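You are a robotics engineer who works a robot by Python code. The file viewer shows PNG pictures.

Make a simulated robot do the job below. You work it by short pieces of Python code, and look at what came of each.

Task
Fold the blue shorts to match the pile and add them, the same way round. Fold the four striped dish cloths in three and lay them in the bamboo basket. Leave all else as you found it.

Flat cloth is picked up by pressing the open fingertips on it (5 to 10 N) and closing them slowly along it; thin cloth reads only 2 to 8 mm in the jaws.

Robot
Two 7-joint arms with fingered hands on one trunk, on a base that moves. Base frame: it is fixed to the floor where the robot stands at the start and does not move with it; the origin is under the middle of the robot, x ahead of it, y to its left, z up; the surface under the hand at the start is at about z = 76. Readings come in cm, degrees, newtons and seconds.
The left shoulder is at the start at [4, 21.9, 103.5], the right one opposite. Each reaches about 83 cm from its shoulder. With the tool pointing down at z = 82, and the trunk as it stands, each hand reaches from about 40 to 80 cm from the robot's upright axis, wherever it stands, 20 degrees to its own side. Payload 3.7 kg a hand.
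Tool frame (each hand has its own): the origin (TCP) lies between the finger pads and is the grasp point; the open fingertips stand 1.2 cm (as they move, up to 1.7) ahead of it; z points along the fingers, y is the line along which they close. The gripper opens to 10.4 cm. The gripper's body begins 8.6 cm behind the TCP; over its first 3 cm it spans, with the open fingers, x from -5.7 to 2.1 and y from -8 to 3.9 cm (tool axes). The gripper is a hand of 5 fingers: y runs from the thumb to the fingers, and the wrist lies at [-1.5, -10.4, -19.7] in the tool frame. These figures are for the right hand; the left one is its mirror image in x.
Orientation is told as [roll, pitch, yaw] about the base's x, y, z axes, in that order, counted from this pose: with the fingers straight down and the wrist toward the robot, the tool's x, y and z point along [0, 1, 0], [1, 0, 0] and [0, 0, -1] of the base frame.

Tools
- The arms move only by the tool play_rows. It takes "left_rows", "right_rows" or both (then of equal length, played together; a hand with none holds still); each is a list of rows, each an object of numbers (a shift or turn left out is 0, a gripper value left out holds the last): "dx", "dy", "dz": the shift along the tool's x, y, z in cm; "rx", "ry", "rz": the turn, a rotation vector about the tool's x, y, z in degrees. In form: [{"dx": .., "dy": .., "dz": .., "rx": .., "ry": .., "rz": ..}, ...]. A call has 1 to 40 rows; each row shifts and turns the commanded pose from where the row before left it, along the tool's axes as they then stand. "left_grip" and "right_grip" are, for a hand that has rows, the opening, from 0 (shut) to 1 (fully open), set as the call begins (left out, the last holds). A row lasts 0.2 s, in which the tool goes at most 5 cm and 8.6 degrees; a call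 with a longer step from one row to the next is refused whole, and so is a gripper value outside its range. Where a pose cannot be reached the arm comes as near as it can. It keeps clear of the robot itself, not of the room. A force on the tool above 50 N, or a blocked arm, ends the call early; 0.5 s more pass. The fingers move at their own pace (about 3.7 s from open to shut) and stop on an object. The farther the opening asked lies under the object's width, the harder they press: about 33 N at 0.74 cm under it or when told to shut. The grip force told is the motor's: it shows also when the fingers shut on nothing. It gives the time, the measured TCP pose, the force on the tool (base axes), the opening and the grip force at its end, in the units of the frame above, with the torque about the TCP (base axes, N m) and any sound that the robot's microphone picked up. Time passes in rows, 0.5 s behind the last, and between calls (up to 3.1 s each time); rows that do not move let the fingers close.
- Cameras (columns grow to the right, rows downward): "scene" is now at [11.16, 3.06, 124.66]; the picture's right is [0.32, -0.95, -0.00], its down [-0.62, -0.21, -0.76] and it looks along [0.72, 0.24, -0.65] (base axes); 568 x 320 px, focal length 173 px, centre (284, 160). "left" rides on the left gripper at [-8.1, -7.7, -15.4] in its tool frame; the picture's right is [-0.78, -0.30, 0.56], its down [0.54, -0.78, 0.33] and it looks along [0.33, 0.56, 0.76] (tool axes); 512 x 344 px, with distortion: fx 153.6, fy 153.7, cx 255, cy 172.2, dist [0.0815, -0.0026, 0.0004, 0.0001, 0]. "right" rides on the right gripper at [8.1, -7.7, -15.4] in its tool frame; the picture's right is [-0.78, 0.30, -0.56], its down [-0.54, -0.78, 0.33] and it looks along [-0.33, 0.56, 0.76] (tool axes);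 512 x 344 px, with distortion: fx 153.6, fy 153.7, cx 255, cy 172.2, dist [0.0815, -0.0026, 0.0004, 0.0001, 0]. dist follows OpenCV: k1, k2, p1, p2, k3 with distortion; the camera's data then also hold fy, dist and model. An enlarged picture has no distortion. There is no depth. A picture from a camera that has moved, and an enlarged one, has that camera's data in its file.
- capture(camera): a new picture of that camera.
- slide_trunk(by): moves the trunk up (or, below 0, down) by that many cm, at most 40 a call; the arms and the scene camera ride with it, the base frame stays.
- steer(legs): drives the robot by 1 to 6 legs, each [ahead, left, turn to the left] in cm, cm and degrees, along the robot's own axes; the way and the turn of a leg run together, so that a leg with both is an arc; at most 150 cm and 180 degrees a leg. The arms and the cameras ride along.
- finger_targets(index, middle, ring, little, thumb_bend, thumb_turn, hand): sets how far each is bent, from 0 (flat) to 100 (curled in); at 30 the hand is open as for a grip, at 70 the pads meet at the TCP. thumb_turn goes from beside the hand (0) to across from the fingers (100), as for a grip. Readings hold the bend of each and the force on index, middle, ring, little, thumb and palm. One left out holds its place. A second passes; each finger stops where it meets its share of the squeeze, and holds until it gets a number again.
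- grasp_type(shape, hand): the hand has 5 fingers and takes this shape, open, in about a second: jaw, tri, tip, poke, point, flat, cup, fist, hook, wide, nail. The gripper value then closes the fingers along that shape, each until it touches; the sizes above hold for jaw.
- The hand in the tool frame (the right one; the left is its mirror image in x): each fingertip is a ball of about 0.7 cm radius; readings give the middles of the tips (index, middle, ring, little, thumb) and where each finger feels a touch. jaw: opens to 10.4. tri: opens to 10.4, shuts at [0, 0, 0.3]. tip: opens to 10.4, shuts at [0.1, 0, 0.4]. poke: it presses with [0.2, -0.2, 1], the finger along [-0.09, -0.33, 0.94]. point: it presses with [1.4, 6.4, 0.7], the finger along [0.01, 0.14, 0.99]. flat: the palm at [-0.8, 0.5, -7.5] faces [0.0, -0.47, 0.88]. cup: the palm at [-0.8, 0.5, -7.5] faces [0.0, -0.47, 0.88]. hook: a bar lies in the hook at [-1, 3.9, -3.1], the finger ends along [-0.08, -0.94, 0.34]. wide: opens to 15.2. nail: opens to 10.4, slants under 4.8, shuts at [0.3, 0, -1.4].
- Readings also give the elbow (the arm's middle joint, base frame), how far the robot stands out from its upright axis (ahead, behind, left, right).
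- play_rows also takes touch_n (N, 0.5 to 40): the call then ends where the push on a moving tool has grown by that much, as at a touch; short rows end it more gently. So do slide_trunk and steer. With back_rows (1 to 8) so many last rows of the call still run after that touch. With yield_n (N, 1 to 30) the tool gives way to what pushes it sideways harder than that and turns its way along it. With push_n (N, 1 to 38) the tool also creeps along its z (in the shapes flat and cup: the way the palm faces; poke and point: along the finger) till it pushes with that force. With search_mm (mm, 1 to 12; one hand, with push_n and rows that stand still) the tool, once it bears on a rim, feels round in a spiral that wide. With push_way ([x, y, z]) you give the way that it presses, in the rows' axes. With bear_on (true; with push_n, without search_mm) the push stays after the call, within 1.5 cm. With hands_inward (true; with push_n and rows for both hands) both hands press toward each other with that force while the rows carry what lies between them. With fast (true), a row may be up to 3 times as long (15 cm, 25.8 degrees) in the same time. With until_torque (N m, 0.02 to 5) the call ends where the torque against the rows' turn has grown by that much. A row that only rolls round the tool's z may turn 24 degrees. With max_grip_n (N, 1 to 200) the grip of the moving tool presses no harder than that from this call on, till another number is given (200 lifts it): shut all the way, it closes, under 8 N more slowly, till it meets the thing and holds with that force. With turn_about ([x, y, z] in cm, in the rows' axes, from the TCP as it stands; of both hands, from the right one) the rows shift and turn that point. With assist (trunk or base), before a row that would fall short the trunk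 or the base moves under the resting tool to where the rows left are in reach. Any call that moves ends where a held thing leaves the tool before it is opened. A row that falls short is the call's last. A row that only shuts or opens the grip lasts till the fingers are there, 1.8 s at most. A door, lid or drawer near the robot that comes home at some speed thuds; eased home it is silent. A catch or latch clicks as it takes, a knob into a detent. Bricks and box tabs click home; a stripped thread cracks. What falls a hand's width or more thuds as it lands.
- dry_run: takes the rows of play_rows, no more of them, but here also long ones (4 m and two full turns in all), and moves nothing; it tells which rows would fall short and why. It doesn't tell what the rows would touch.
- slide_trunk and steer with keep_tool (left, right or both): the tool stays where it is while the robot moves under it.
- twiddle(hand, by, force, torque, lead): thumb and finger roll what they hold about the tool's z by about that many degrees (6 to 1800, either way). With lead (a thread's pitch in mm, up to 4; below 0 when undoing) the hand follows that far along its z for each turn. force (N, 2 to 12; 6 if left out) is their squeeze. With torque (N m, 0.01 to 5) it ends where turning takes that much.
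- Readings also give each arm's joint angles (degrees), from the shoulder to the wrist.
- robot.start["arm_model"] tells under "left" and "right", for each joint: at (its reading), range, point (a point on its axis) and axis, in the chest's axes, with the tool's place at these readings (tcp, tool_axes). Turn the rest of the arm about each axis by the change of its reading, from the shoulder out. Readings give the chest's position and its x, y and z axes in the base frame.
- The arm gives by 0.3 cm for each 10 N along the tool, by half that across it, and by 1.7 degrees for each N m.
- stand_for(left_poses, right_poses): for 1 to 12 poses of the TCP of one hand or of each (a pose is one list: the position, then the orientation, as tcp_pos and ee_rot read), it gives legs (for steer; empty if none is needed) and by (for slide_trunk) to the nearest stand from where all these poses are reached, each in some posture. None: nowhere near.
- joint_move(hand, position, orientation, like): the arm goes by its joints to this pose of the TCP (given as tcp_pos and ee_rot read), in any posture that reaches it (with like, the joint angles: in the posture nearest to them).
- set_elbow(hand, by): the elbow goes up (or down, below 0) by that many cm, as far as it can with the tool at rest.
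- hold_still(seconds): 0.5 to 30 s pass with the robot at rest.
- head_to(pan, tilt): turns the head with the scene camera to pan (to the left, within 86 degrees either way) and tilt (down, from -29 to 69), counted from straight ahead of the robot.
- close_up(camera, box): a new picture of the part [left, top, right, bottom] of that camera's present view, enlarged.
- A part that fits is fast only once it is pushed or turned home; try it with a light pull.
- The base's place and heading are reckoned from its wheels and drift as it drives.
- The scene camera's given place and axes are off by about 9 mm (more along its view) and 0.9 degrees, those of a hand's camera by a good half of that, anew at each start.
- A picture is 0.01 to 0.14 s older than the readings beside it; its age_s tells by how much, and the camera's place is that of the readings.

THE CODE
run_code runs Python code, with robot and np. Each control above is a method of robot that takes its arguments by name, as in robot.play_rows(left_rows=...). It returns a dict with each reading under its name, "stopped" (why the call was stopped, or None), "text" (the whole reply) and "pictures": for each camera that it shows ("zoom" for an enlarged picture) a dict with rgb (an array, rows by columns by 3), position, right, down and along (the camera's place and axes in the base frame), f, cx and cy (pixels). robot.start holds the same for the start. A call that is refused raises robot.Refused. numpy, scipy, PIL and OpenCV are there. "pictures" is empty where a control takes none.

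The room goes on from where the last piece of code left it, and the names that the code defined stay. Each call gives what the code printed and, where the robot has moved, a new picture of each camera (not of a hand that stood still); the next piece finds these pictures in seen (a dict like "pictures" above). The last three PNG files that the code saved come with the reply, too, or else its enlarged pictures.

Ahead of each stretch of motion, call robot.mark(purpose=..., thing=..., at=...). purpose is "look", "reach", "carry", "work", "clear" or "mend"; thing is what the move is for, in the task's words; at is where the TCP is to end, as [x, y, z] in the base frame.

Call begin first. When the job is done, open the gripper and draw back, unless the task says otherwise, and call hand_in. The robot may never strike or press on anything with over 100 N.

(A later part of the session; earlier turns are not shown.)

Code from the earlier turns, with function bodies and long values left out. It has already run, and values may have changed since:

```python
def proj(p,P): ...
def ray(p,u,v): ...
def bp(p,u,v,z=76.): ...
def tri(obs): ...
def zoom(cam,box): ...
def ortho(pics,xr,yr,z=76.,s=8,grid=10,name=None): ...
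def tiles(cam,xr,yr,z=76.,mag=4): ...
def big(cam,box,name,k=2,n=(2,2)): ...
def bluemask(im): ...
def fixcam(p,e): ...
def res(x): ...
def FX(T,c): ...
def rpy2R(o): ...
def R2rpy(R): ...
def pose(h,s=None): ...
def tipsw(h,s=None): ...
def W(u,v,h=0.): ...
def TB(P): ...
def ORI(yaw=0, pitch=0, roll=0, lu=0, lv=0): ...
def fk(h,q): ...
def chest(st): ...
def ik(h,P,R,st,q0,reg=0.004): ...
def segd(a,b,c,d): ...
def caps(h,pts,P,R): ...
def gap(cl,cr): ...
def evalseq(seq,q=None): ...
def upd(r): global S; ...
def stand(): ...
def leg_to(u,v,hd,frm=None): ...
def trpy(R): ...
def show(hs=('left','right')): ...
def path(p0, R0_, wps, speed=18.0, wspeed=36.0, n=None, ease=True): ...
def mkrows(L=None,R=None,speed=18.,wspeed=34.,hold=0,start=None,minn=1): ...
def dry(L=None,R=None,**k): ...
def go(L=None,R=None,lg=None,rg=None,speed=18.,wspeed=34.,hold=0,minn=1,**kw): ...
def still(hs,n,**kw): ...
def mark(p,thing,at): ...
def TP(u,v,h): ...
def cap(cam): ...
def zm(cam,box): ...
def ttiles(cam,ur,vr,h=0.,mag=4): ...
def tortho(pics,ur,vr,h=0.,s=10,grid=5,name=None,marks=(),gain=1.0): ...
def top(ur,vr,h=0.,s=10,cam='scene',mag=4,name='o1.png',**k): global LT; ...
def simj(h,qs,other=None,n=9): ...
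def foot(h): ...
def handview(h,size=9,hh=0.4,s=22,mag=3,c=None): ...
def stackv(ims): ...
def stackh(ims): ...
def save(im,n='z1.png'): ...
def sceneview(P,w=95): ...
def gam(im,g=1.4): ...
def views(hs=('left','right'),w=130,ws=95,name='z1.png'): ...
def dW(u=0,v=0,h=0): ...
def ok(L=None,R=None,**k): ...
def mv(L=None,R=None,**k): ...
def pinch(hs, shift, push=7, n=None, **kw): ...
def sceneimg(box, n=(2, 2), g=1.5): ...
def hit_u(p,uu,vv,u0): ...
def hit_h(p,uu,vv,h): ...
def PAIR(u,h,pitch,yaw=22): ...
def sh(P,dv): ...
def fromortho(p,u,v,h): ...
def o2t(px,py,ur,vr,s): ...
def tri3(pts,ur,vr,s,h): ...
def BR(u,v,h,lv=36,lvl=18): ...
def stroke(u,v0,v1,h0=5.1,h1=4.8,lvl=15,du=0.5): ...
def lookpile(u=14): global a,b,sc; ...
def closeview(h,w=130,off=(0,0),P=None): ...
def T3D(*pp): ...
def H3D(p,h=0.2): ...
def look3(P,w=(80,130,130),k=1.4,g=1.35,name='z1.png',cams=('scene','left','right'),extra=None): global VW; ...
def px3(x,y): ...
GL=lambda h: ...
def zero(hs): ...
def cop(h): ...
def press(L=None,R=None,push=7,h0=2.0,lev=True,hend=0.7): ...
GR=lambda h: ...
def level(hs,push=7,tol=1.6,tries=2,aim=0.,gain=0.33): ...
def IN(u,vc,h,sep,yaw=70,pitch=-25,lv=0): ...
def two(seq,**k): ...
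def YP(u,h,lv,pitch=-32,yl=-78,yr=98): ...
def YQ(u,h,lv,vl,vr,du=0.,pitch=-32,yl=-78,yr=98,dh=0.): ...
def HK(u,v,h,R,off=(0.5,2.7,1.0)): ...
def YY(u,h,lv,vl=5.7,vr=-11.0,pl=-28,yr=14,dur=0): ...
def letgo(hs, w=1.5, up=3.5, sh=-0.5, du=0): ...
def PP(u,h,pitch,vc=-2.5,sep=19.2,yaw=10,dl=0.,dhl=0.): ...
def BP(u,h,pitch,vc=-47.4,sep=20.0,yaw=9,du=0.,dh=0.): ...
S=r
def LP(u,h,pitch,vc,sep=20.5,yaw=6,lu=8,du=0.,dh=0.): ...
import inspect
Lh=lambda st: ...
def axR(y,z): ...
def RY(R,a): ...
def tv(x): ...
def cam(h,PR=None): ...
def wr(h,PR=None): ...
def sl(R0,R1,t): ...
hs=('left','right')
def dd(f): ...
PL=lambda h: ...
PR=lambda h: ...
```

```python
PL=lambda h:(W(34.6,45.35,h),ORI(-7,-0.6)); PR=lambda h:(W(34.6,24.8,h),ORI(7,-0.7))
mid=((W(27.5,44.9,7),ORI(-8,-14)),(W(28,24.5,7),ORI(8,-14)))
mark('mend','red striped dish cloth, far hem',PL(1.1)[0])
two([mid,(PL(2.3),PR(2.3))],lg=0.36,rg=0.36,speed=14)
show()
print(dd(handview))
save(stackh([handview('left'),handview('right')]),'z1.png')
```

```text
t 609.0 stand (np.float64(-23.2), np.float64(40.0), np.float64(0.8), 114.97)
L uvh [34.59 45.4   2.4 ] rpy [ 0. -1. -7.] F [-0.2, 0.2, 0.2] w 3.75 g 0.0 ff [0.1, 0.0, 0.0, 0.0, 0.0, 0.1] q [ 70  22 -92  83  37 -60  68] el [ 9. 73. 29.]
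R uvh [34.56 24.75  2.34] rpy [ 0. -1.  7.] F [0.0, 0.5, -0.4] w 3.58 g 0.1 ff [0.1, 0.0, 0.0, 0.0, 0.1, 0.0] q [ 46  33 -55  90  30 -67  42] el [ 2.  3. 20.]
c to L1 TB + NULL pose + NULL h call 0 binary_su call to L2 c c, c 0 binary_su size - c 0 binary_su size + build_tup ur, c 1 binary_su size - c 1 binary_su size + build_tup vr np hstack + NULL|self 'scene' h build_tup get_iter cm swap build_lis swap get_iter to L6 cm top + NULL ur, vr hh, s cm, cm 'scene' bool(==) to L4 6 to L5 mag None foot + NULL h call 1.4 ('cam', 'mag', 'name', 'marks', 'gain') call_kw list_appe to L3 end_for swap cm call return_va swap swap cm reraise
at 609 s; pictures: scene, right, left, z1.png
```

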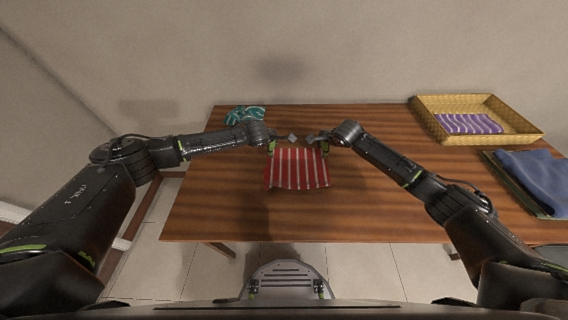

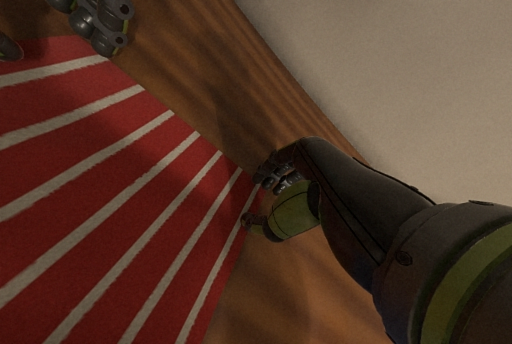

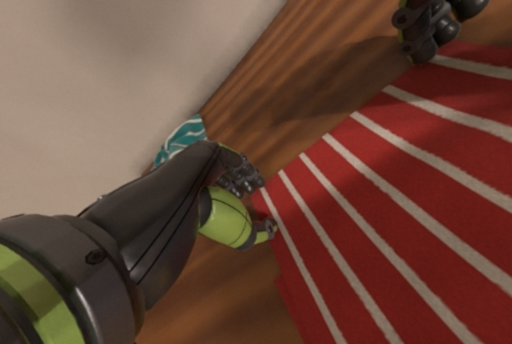

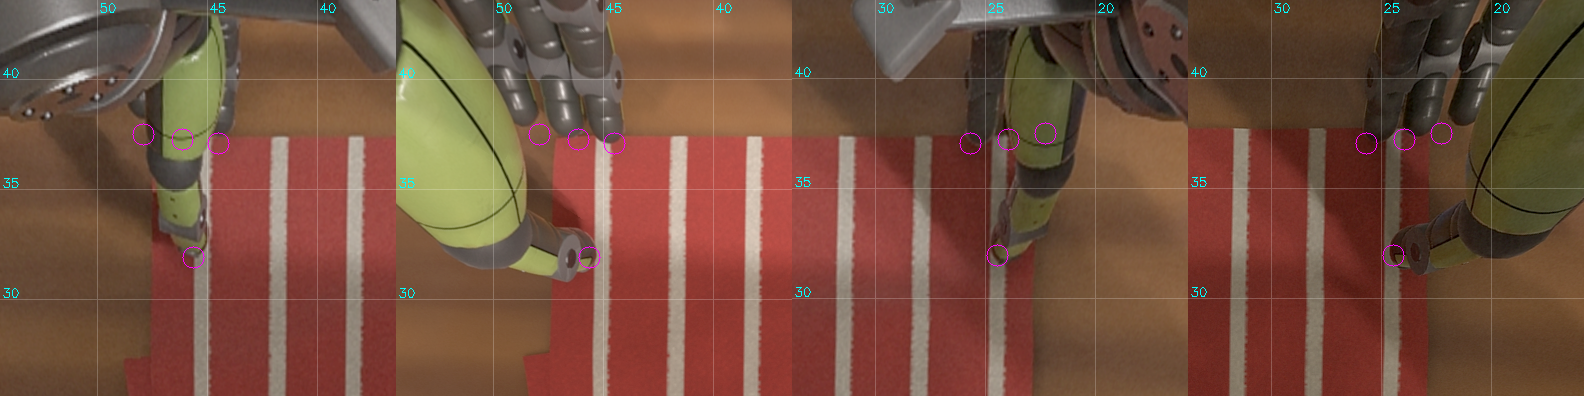

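```python
PL=lambda h:(W(34.5,45.35,h),ORI(-7,-0.7)); PR=lambda h:(W(34.6,24.8,h),ORI(7,-0.6))
press(PL,PR,push=7,h0=1.8,lev=False)
level(hs,7,tol=2.0,tries=1,gain=0.13)
pinch(hs,0,push=7,max_grip_n=12)
show()
views()
```

```text
cop {'left': [-0.1, -2.3], 'right': [-1.0, 2.6]} h [1.06, 1.3] F [8.0, 4.6] pitch [-0.7, -1.0]
  cop {'left': [-0.6, 1.4], 'right': [-0.0, -0.3]} h [1.08, 1.34] F [6.8, 8.0] pitch [-0.6, -1.4]
t 617.0 stand (np.float64(-23.2), np.float64(40.0), np.float64(0.8), 114.96)
L uvh [34.57 45.2   1.2 ] rpy [-0. -0. -7.] F [-1.2, -0.2, 7.0] w 0.0 g 12.3 ff [0.0, 0.0, 0.1, 0.0, 0.1, 0.0] q [ 70  22 -93  81  37 -58  68] el [ 9. 72. 28.]
R uvh [34.76 24.9   1.31] rpy [ 0. -1.  7.] F [0.3, 1.8, 6.4] w 0.87 g 11.9 ff [0.2, 0.0, 0.0, 0.0, 0.1, 0.1] q [ 45  32 -55  89  29 -64  42] el [ 2.  3. 20.]
at 617 s; pictures: scene, right, left, z1.png
```

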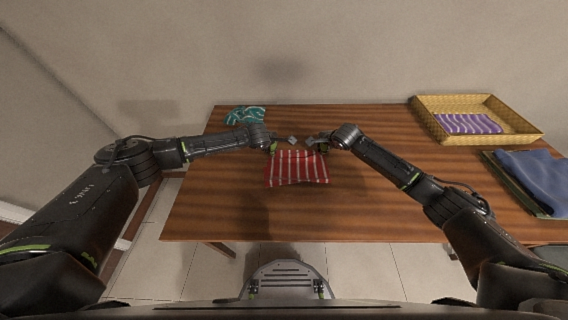

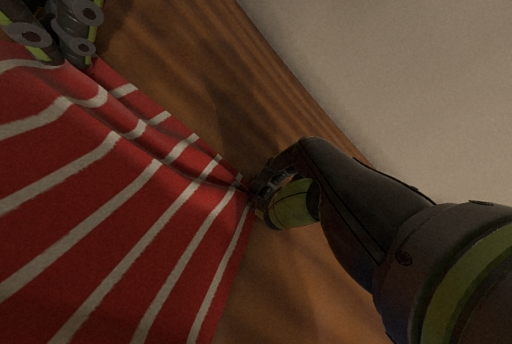

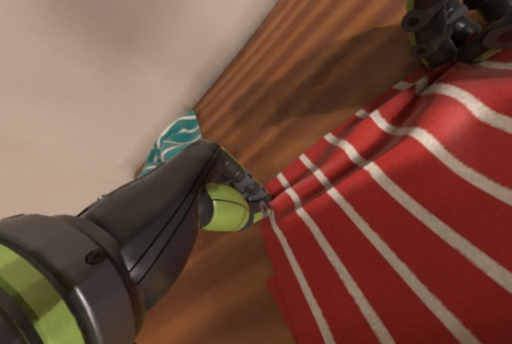

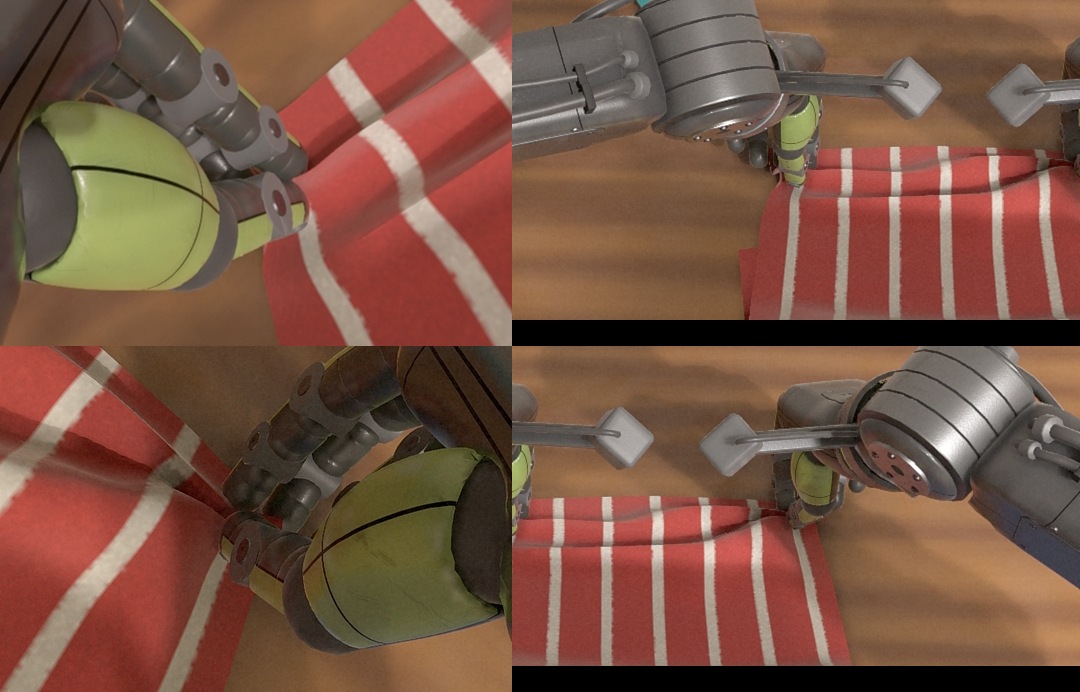

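```python
two([BP(34.2,5.5,-2,vc=35.05,sep=20.3,yaw=7.5)],speed=8)
show()
views()
```

```text
t 618.3 stand (np.float64(-23.2), np.float64(40.0), np.float64(0.8), 114.98)
L uvh [34.14 45.31  5.12] rpy [ 1. -2. -8.] F [-0.3, 0.1, -0.1] w 0.0 g 12.2 ff [0.1, 0.0, 0.0, 0.0, 0.1, 0.1] q [ 73  24 -91  88  38 -63  68] el [ 9. 73. 30.]
R uvh [34.1  24.82  5.11] rpy [-0. -2.  8.] F [-0.2, 0.6, -0.4] w 0.81 g 12.1 ff [0.0, 0.0, 0.1, 0.1, 0.0, 0.1] q [ 47  34 -54  95  30 -70  42] el [ 2.  2. 21.]
at 618 s; pictures: scene, right, left, z1.png
```

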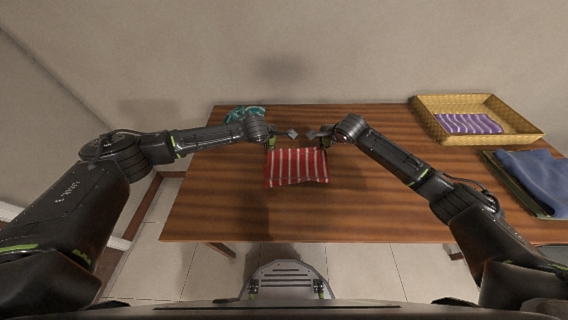

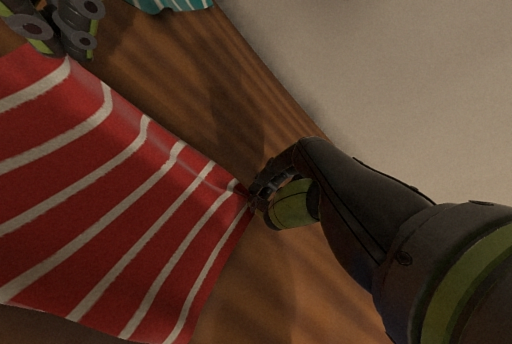

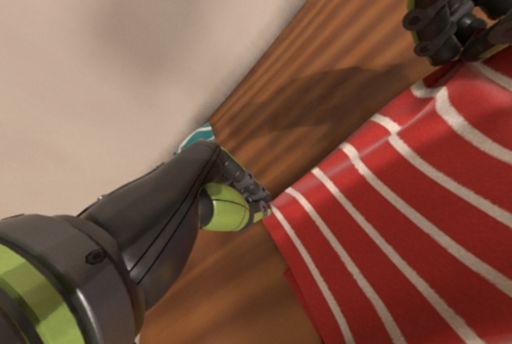

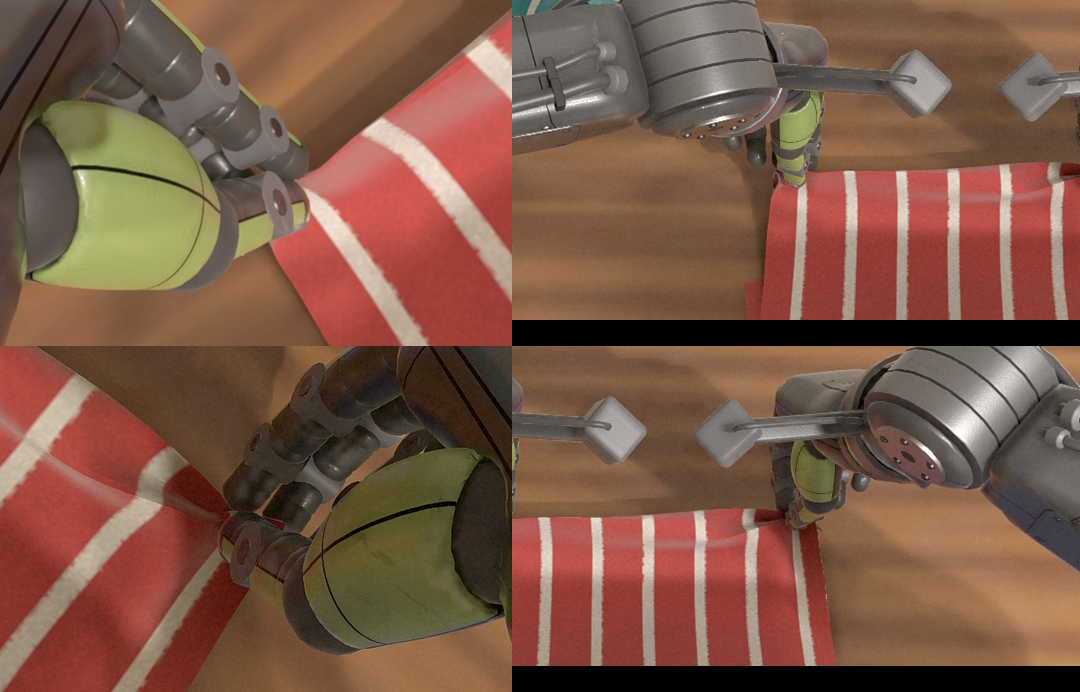

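```python
print(S['right_bend'],S['left_bend'])
look3(W(32,24,3.5),w=(50,60,100),k=1.3,g=1.7,name='z1.png')
```

```text
[69.0, 68.0, 70.0, 71.0, 68.0, 100.0] [69.0, 71.0, 72.0, 72.0, 70.0, 100.0]
at 618 s; pictures: z1.png
```

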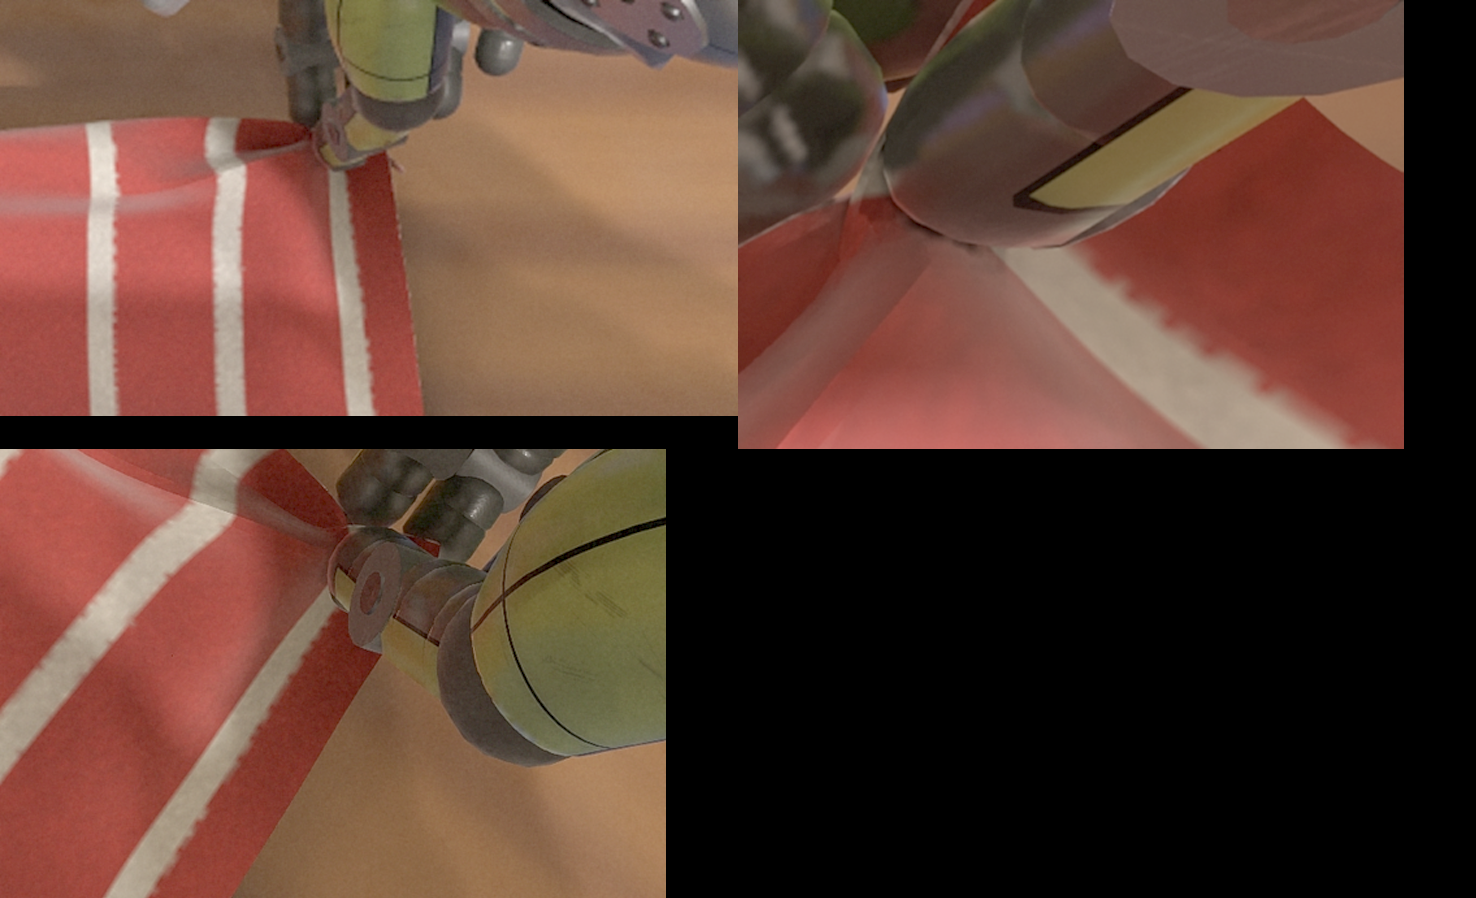

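```python
seq=[BP(u,h,p,vc=v,sep=20.4,yaw=8.5) for u,h,p,v in [(30,14,-5,34.8),(25,24,-8,34.3),(21,32,-10,34)]]
evalseq([(stand(),)+s for s in seq])
mark('mend','red striped dish cloth (spread it again)',seq[-1][0][0])
two(seq,speed=13,hold=3)
show()
look3(W(21,34,16),w=(220,260,260),k=1.3,name='z1.png')
```

```text
(np.float64(-23.2), np.float64(40.0), np.float64(0.8), 114.98)  l e=0.0/0 q=[ 79  28 -88 104  41 -74  72] el=[ 8 76 34] r e=0.0/0 q=[ 51  40 -51 111  35 -81  45] el=[ 2 -1 24] gap 0.3
(np.float64(-23.2), np.float64(40.0), np.float64(0.8), 114.98)  l e=0.0/0 q=[ 91  30 -84 117  50 -86  77] el=[ 9 77 39] r e=0.0/0 q=[ 62  46 -49 125  45 -93  52] el=[ 2 -3 29] gap 0.3
(np.float64(-23.2), np.float64(40.0), np.float64(0.8), 114.98)  l e=0.0/0 q=[104  30 -82 122  62 -92  81] el=[ 8 76 46] r e=0.0/0 q=[ 80  50 -53 131  60 -99  60] el=[ 3 -5 36] gap 0.3
t 621.6 stand (np.float64(-23.2), np.float64(40.0), np.float64(0.8), 115.03)
L uvh [20.93 44.24 31.98] rpy [  2. -10.  -8.] F [0.0, -0.2, 0.1] w 0.0 g 12.4 ff [0.1, 0.1, 0.0, 0.0, 0.0, 0.0] q [ 98  29 -75 124  60 -98  79] el [ 9. 76. 43.]
R uvh [21.02 23.81 31.93] rpy [ -2. -10.   9.] F [0.3, 0.5, -0.6] w 0.81 g 12.2 ff [0.0, 0.0, 0.0, 0.1, 0.1, 0.0] q [  76   47  -46  132   58 -104   58] el [ 4. -4. 34.]
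at 622 s; pictures: scene, right, left, z1.png
```

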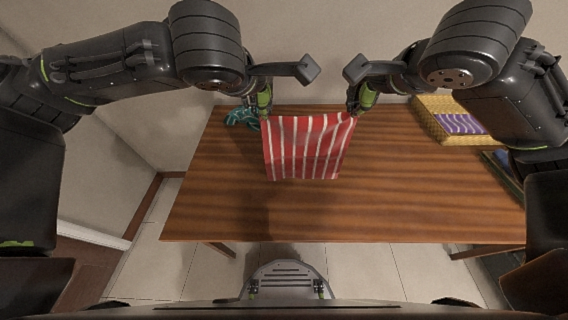

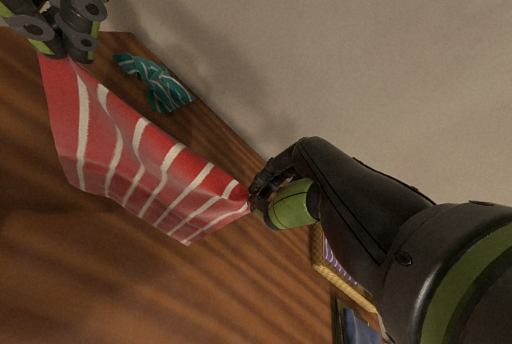

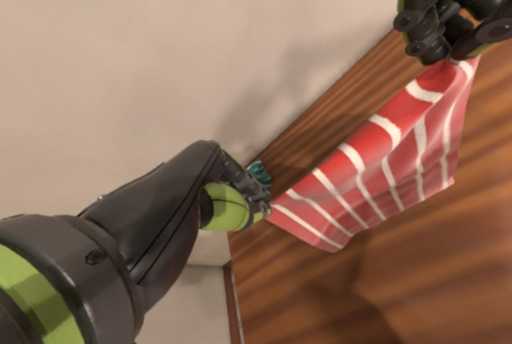

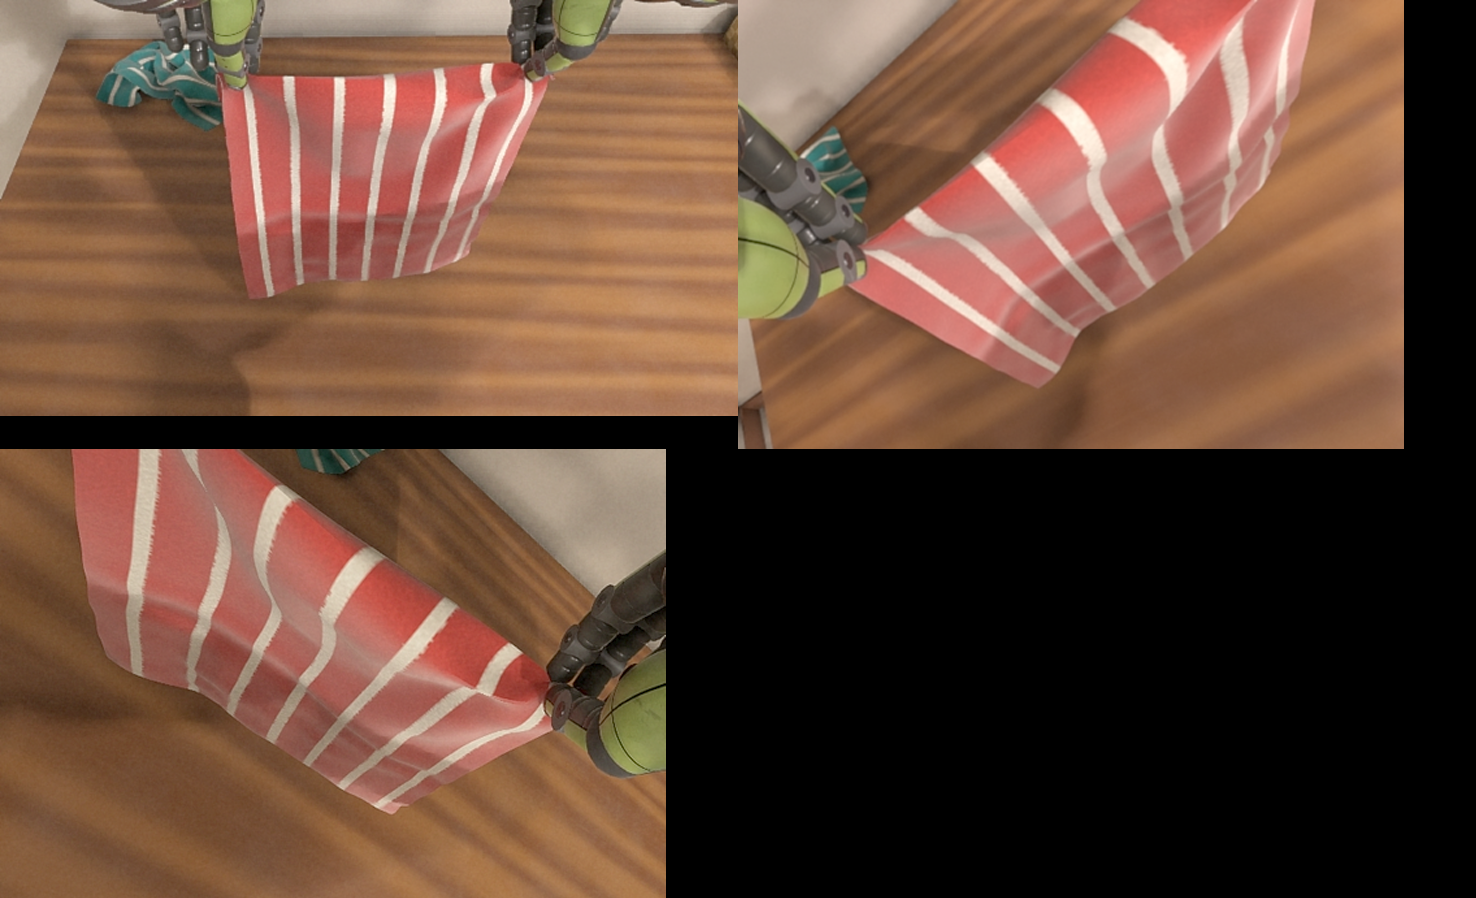

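```python
T3D((268,295),(1057,371),(138,674)); T3D((365,279),(1187,257),(272,740)); T3D((466,255),(1262,186),(381,805))
look3(W(21,34,6),w=(150,200,200),k=1.3,name='z1.png')
```

```text
[18.19 43.39  5.01] [0.36 0.54 0.42]
[18.21 32.66  9.59] [1.56 1.85 0.47]
[18.93 24.51 11.08] [0.17 0.63 0.73]
at 624 s; pictures: z1.png
```

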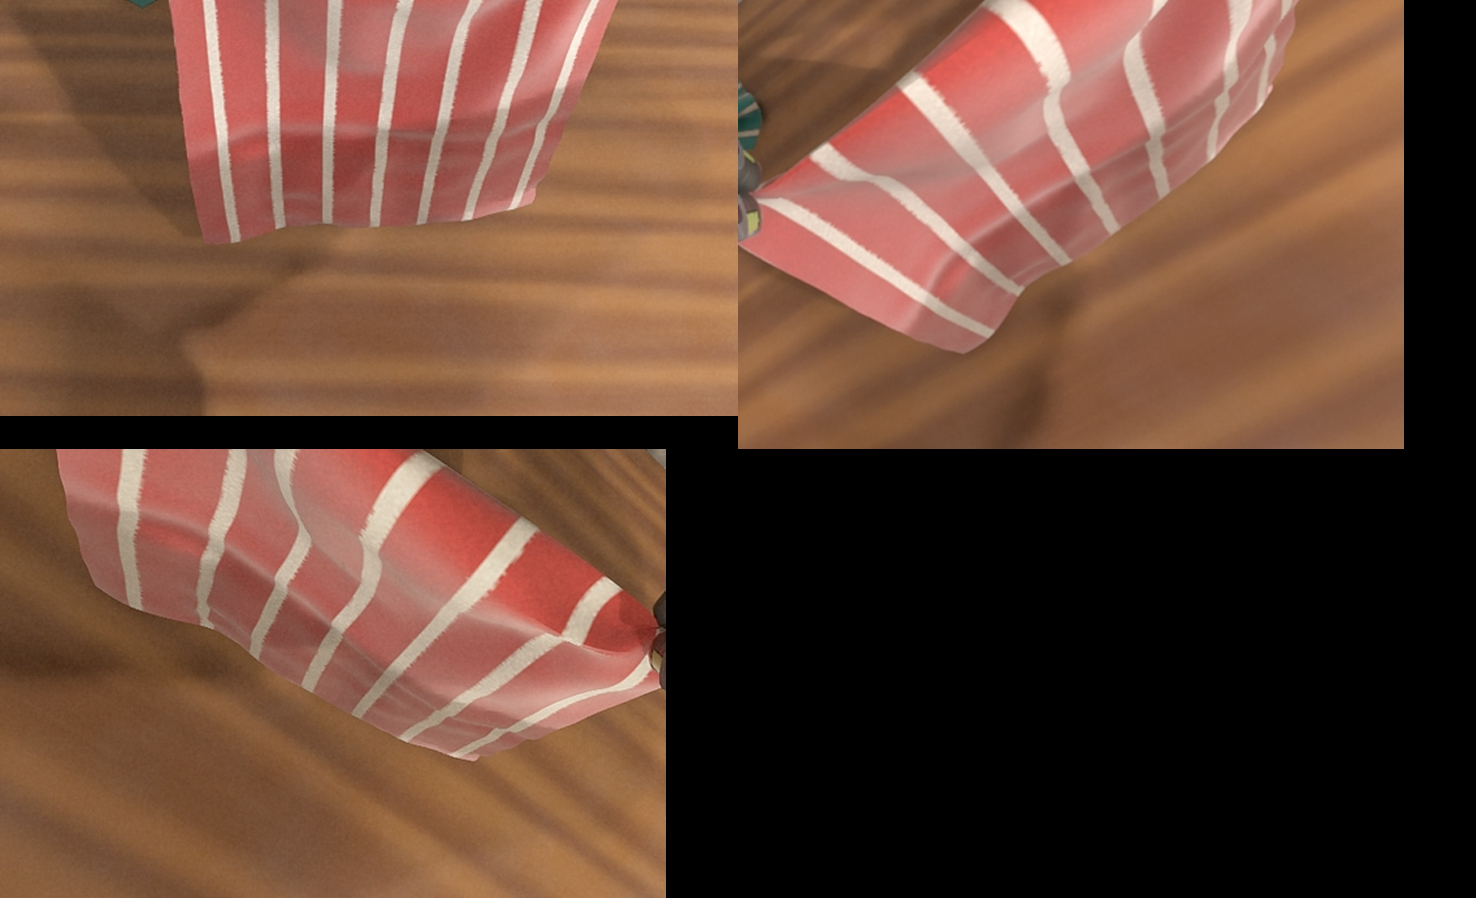

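```python
for a in [((235,242),(992,333),(135,608)),((280,228),(1020,293),(205,626)),((328,223),(1067,263),(255,656)),((375,227),(1113,233),(306,688)),((422,223),(1163,195),(357,715)),((467,219),(1211,160),(405,739)),((514,208),(1260,112),(457,755))]:
    T3D(*a)
T3D((220,152),(922,302),(126,512))
T3D((381,135),(1085,185),(350,620))
```

```text
[19.45 43.54  3.97] [0.14 0.25 0.14]
[20.54 40.37  4.13] [0.07 0.15 0.13]
[20.3  36.91  5.26] [0.08 0.17 0.18]
[20.63 33.53  4.17] [0.09 0.1  0.18]
[20.9  30.    4.28] [0.09 0.17 0.16]
[21.24 26.62  4.18] [0.09 0.16 0.15]
[21.95 23.08  4.64] [0.2  0.28 0.27]
[20.08 44.1  14.11] [0.07 0.09 0.14]
[20.93 33.79 14.75] [0.14 0.65 0.73]
at 624 s; pictures: none, as the robot has not moved
```

```python
seq=[BP(u,h,p,vc=33.8,sep=20.5,yaw=8.5) for u,h,p in [(21.0,28.9,-10),(25,26.6,-10),(31,21.7,-11),(38.5,13.9,-12),(45.3,6.6,-14),(49.6,2.2,-15)]]
evalseq([(stand(),)+s for s in seq[-3:]])
mark('mend','red striped dish cloth (lay it flat)',seq[-1][0][0])
two(seq,speed=13)
show()
top((14,58),(14,54),h=0.3,s=20,mag=4,name='o1.png');
```

```text
(np.float64(-23.2), np.float64(40.0), np.float64(0.8), 115.03)  l e=0.0/0 q=[ 80  22 -90  86  36 -63  68] el=[10 72 34] r e=0.0/0 q=[ 60  39 -61  95  33 -64  44] el=[ 4  0 27] gap 0.4
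(np.float64(-23.2), np.float64(40.0), np.float64(0.8), 115.03)  l e=0.0/0 q=[ 74  12 -92  60  32 -46  63] el=[10 67 30] r e=0.0/0 q=[ 58  29 -63  70  30 -47  39] el=[ 6  5 24] gap 0.4
(np.float64(-23.2), np.float64(40.0), np.float64(0.8), 115.03)  l e=0.0/0 q=[ 70   0 -91  31  38 -30  52] el=[10 60 28] r e=0.0/0 q=[ 60  19 -65  47  33 -34  32] el=[ 8 10 24] gap 0.4
t 629.7 stand (np.float64(-23.2), np.float64(40.0), np.float64(0.8), 114.95)
L uvh [49.75 43.99  2.39] rpy [  2. -15.  -9.] F [-0.2, 0.1, 0.0] w 0.0 g 12.3 ff [0.1, 0.1, 0.0, 0.1, 0.1, 0.0] q [ 70   2 -91  37  35 -33  56] el [11. 62. 28.]
R uvh [49.78 23.56  2.49] rpy [ -2. -15.   9.] F [0.4, 0.7, -0.4] w 0.81 g 12.0 ff [0.0, 0.1, 0.0, 0.0, 0.0, 0.0] q [ 58  20 -61  51  30 -36  32] el [ 8.  9. 24.]
at 630 s; pictures: scene, right, left, o1.png
```

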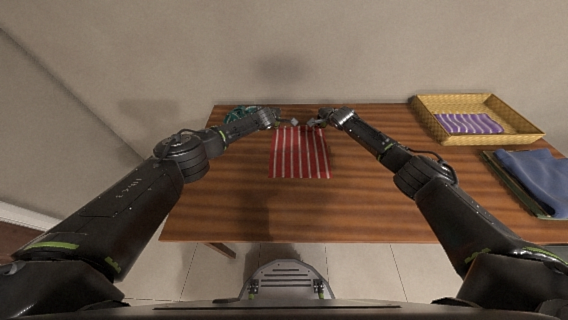

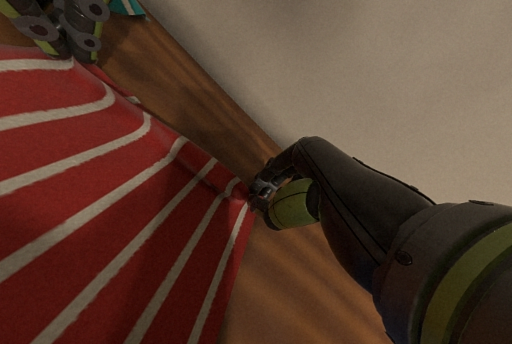

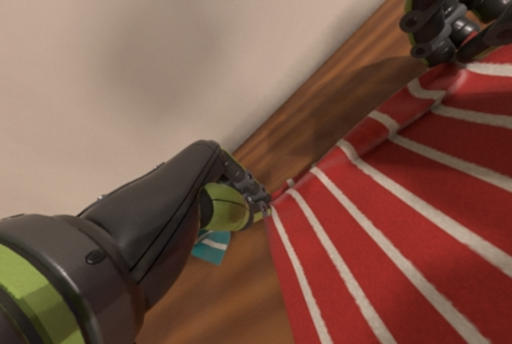

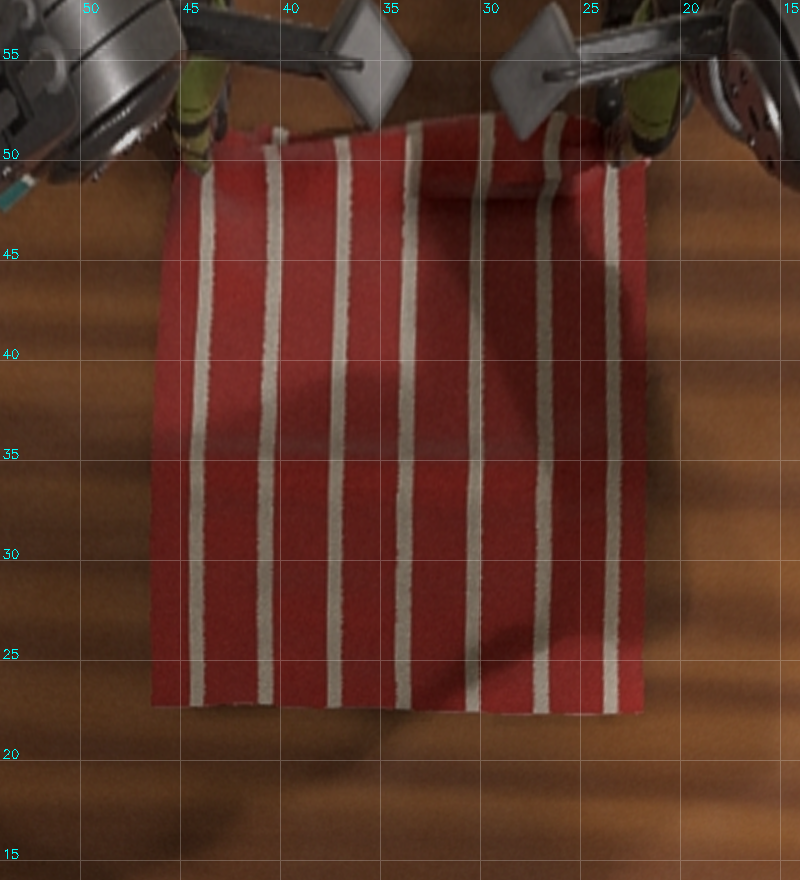

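```python
mark('clear','red striped dish cloth',pose('left')[0]+dW(0,0,4.5))
letgo(hs,w=2.3,sh=0.5,up=4.5,du=-0.3)
show()
top((14,60),(14,54),h=0.3,s=20,mag=4,name='o1.png');
views()
```

```text
t 631.9 stand (np.float64(-23.2), np.float64(40.0), np.float64(0.8), 114.96)
L uvh [49.98 43.93  7.08] rpy [  2. -15.  -9.] F [-0.3, 0.2, -0.1] w 2.38 g 0.0 ff [0.0, 0.0, 0.0, 0.0, 0.1, 0.0] q [ 74   6 -89  44  37 -39  54] el [11. 63. 30.]
R uvh [50.02 23.67  7.04] rpy [ -2. -15.   9.] F [0.7, 0.4, -0.3] w 2.44 g 0.1 ff [0.1, 0.0, 0.0, 0.1, 0.0, 0.0] q [ 62  23 -62  57  32 -42  33] el [ 8.  8. 25.]
at 632 s; pictures: scene, right, left, o1.png, z1.png
```

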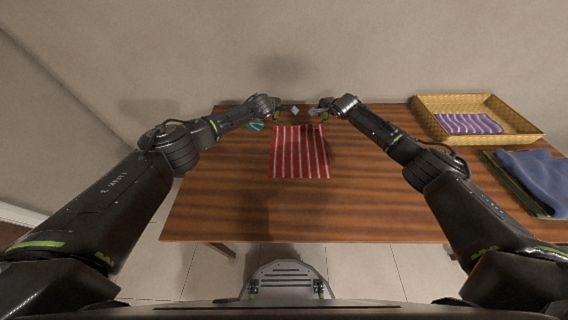

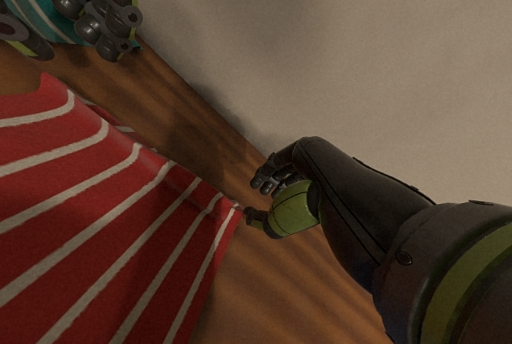

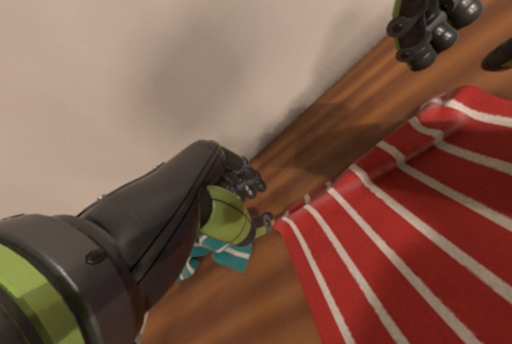

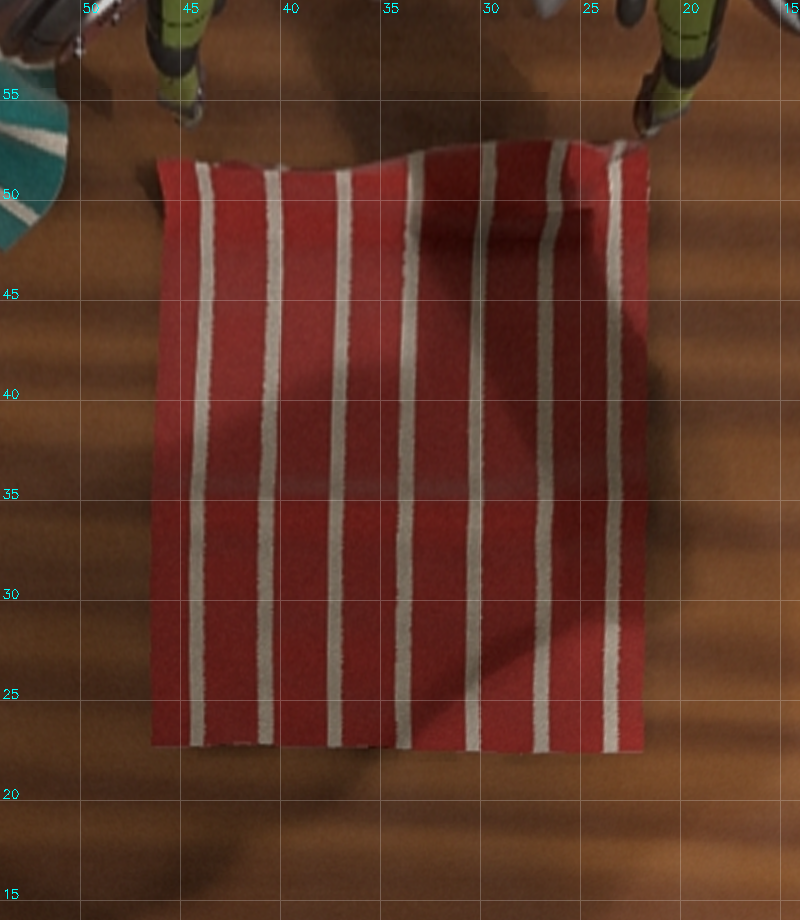

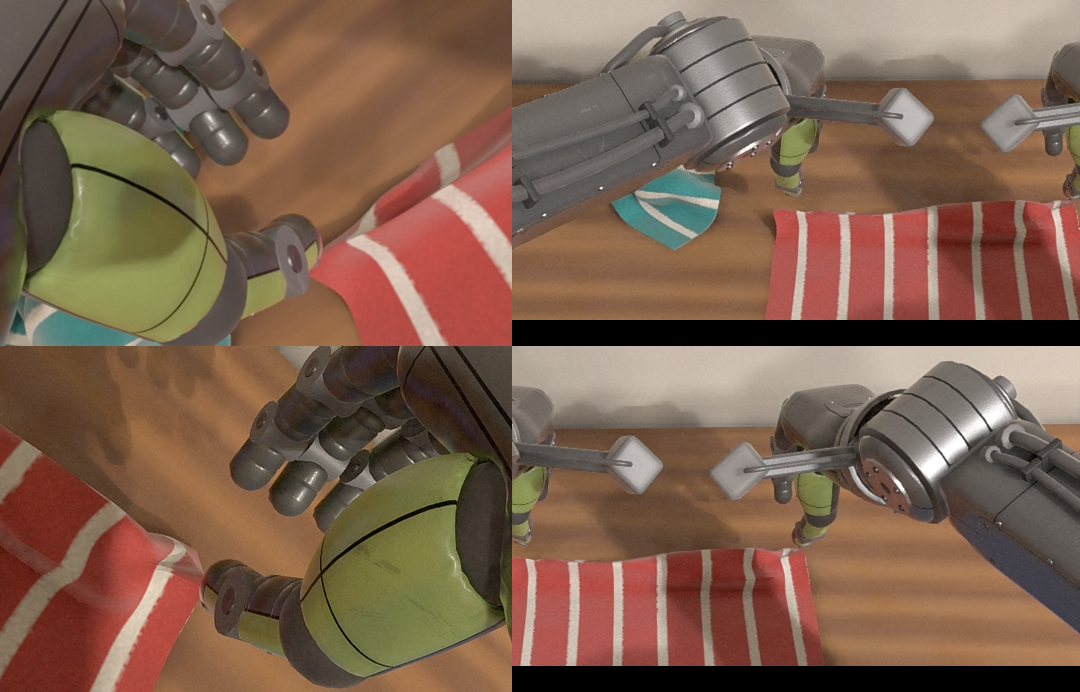

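```python
PL=lambda h:(W(33.1,44.25,h),ORI(-7,-0.6)); PR=lambda h:(W(32.85,23.8,h),ORI(7,-1.3))
mid=((W(40,44.1,7),ORI(-8,-6)),(W(40,23.7,7),ORI(8,-6)))
mark('reach','red striped dish cloth, third line',PL(1.1)[0])
two([mid,(PL(2.2),PR(2.2))],lg=0.36,rg=0.36,speed=15)
show()
save(stackv([handview('left',size=12),handview('right',size=12)]),'z1.png')
```

```text
t 634.2 stand (np.float64(-23.2), np.float64(40.0), np.float64(0.8), 114.95)
L uvh [33.08 44.21  2.12] rpy [ 0. -0. -7.] F [-0.1, 0.2, 0.1] w 3.7 g 0.1 ff [0.0, 0.1, 0.0, 0.1, 0.0, 0.1] q [ 70  22 -93  86  36 -62  71] el [ 9. 72. 28.]
R uvh [32.83 23.84  2.29] rpy [-0. -1.  7.] F [0.1, 0.6, -0.1] w 3.78 g 0.0 ff [0.1, 0.0, 0.1, 0.1, 0.1, 0.0] q [ 48  38 -62  95  31 -64  48] el [ 2.  0. 22.]
at 634 s; pictures: scene, right, left, z1.png
```

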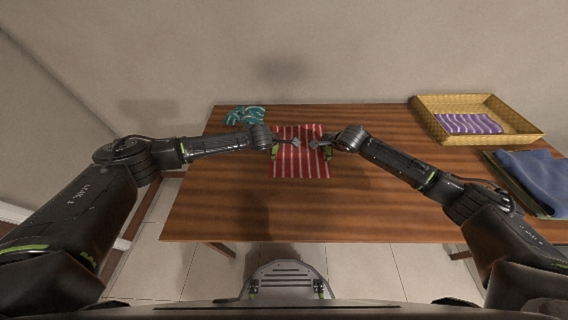

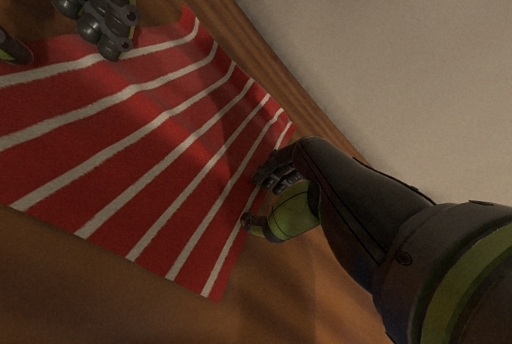

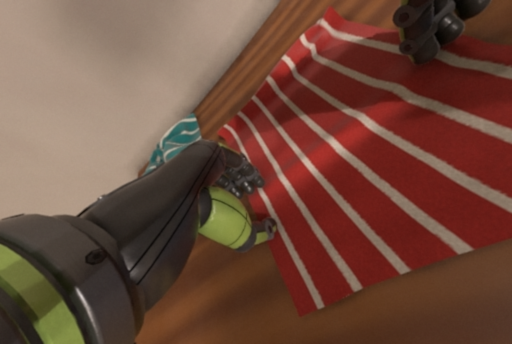

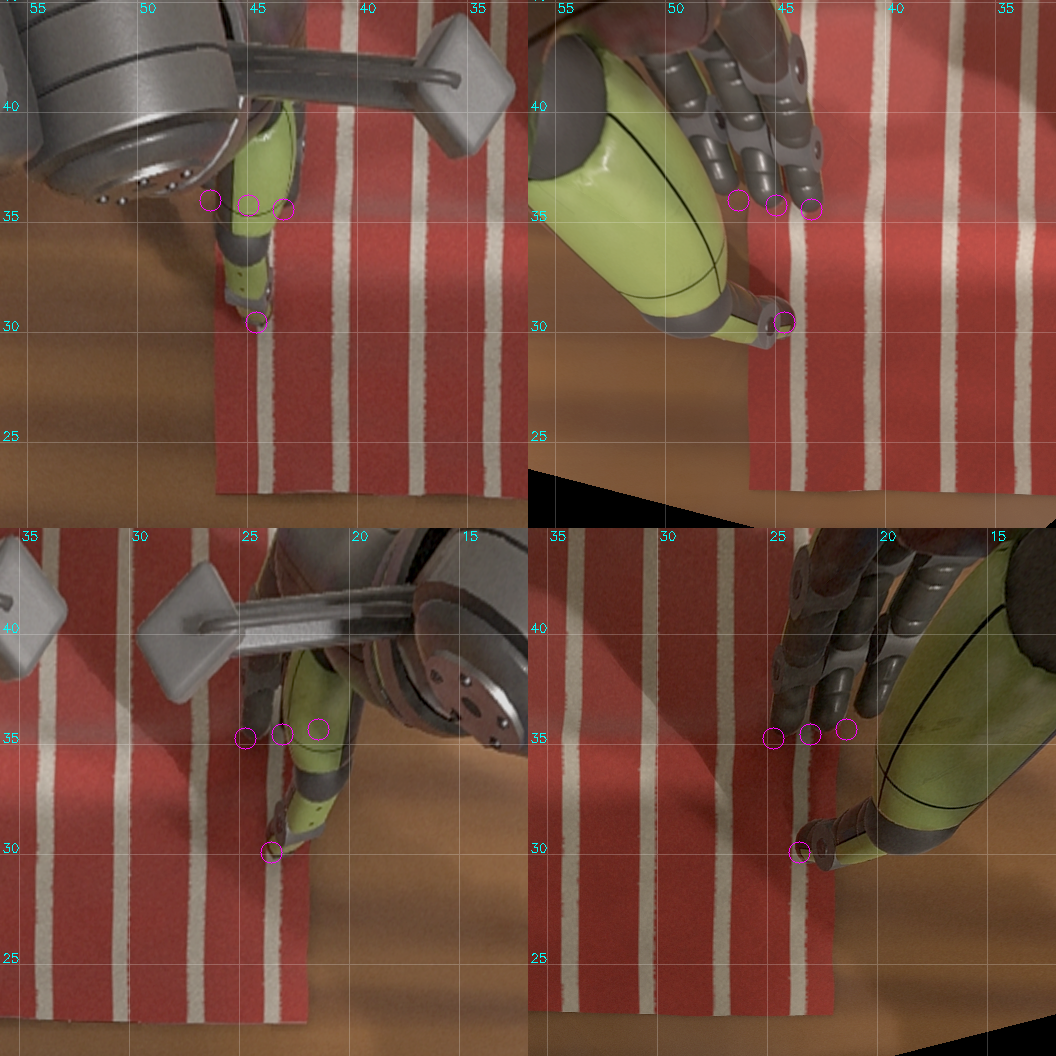

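```python
PL=lambda h:(W(33.25,44.25,h),ORI(-7,-0.6)); PR=lambda h:(W(33.0,23.85,h),ORI(7,-1.2))
press(PL,PR,push=7,h0=1.8,lev=False)
level(hs,7,tol=2.0,tries=1,gain=0.1)
pinch(hs,0,push=7,max_grip_n=12)
show()
views()
top((16,58),(16,52),h=0.3,s=18,mag=4,name='o1.png');
```

```text
cop {'left': [0.2, -1.3], 'right': [0.4, -2.9]} h [1.05, 1.37] F [7.5, 7.0] pitch [-0.7, -1.3]
  cop {'left': [0.6, 0.1], 'right': [-0.0, -2.4]} h [1.07, 1.35] F [6.0, 7.1] pitch [-0.6, -0.7]
t 642.6 stand (np.float64(-23.2), np.float64(40.0), np.float64(0.8), 114.93)
L uvh [33.36 44.1   1.09] rpy [-0. -1. -7.] F [-0.5, -1.0, 7.9] w 0.0 g 12.7 ff [0.1, 0.1, 0.0, 0.0, 0.1, 0.0] q [ 69  21 -92  84  35 -60  71] el [ 9. 72. 27.]
R uvh [33.   23.94  1.38] rpy [ 0. -1.  7.] F [-0.6, 0.9, 6.6] w 0.0 g 12.2 ff [0.0, 0.1, 0.0, 0.1, 0.1, 0.0] q [ 49  38 -64  93  32 -62  48] el [ 2.  0. 22.]
at 643 s; pictures: scene, right, left, z1.png, o1.png
```

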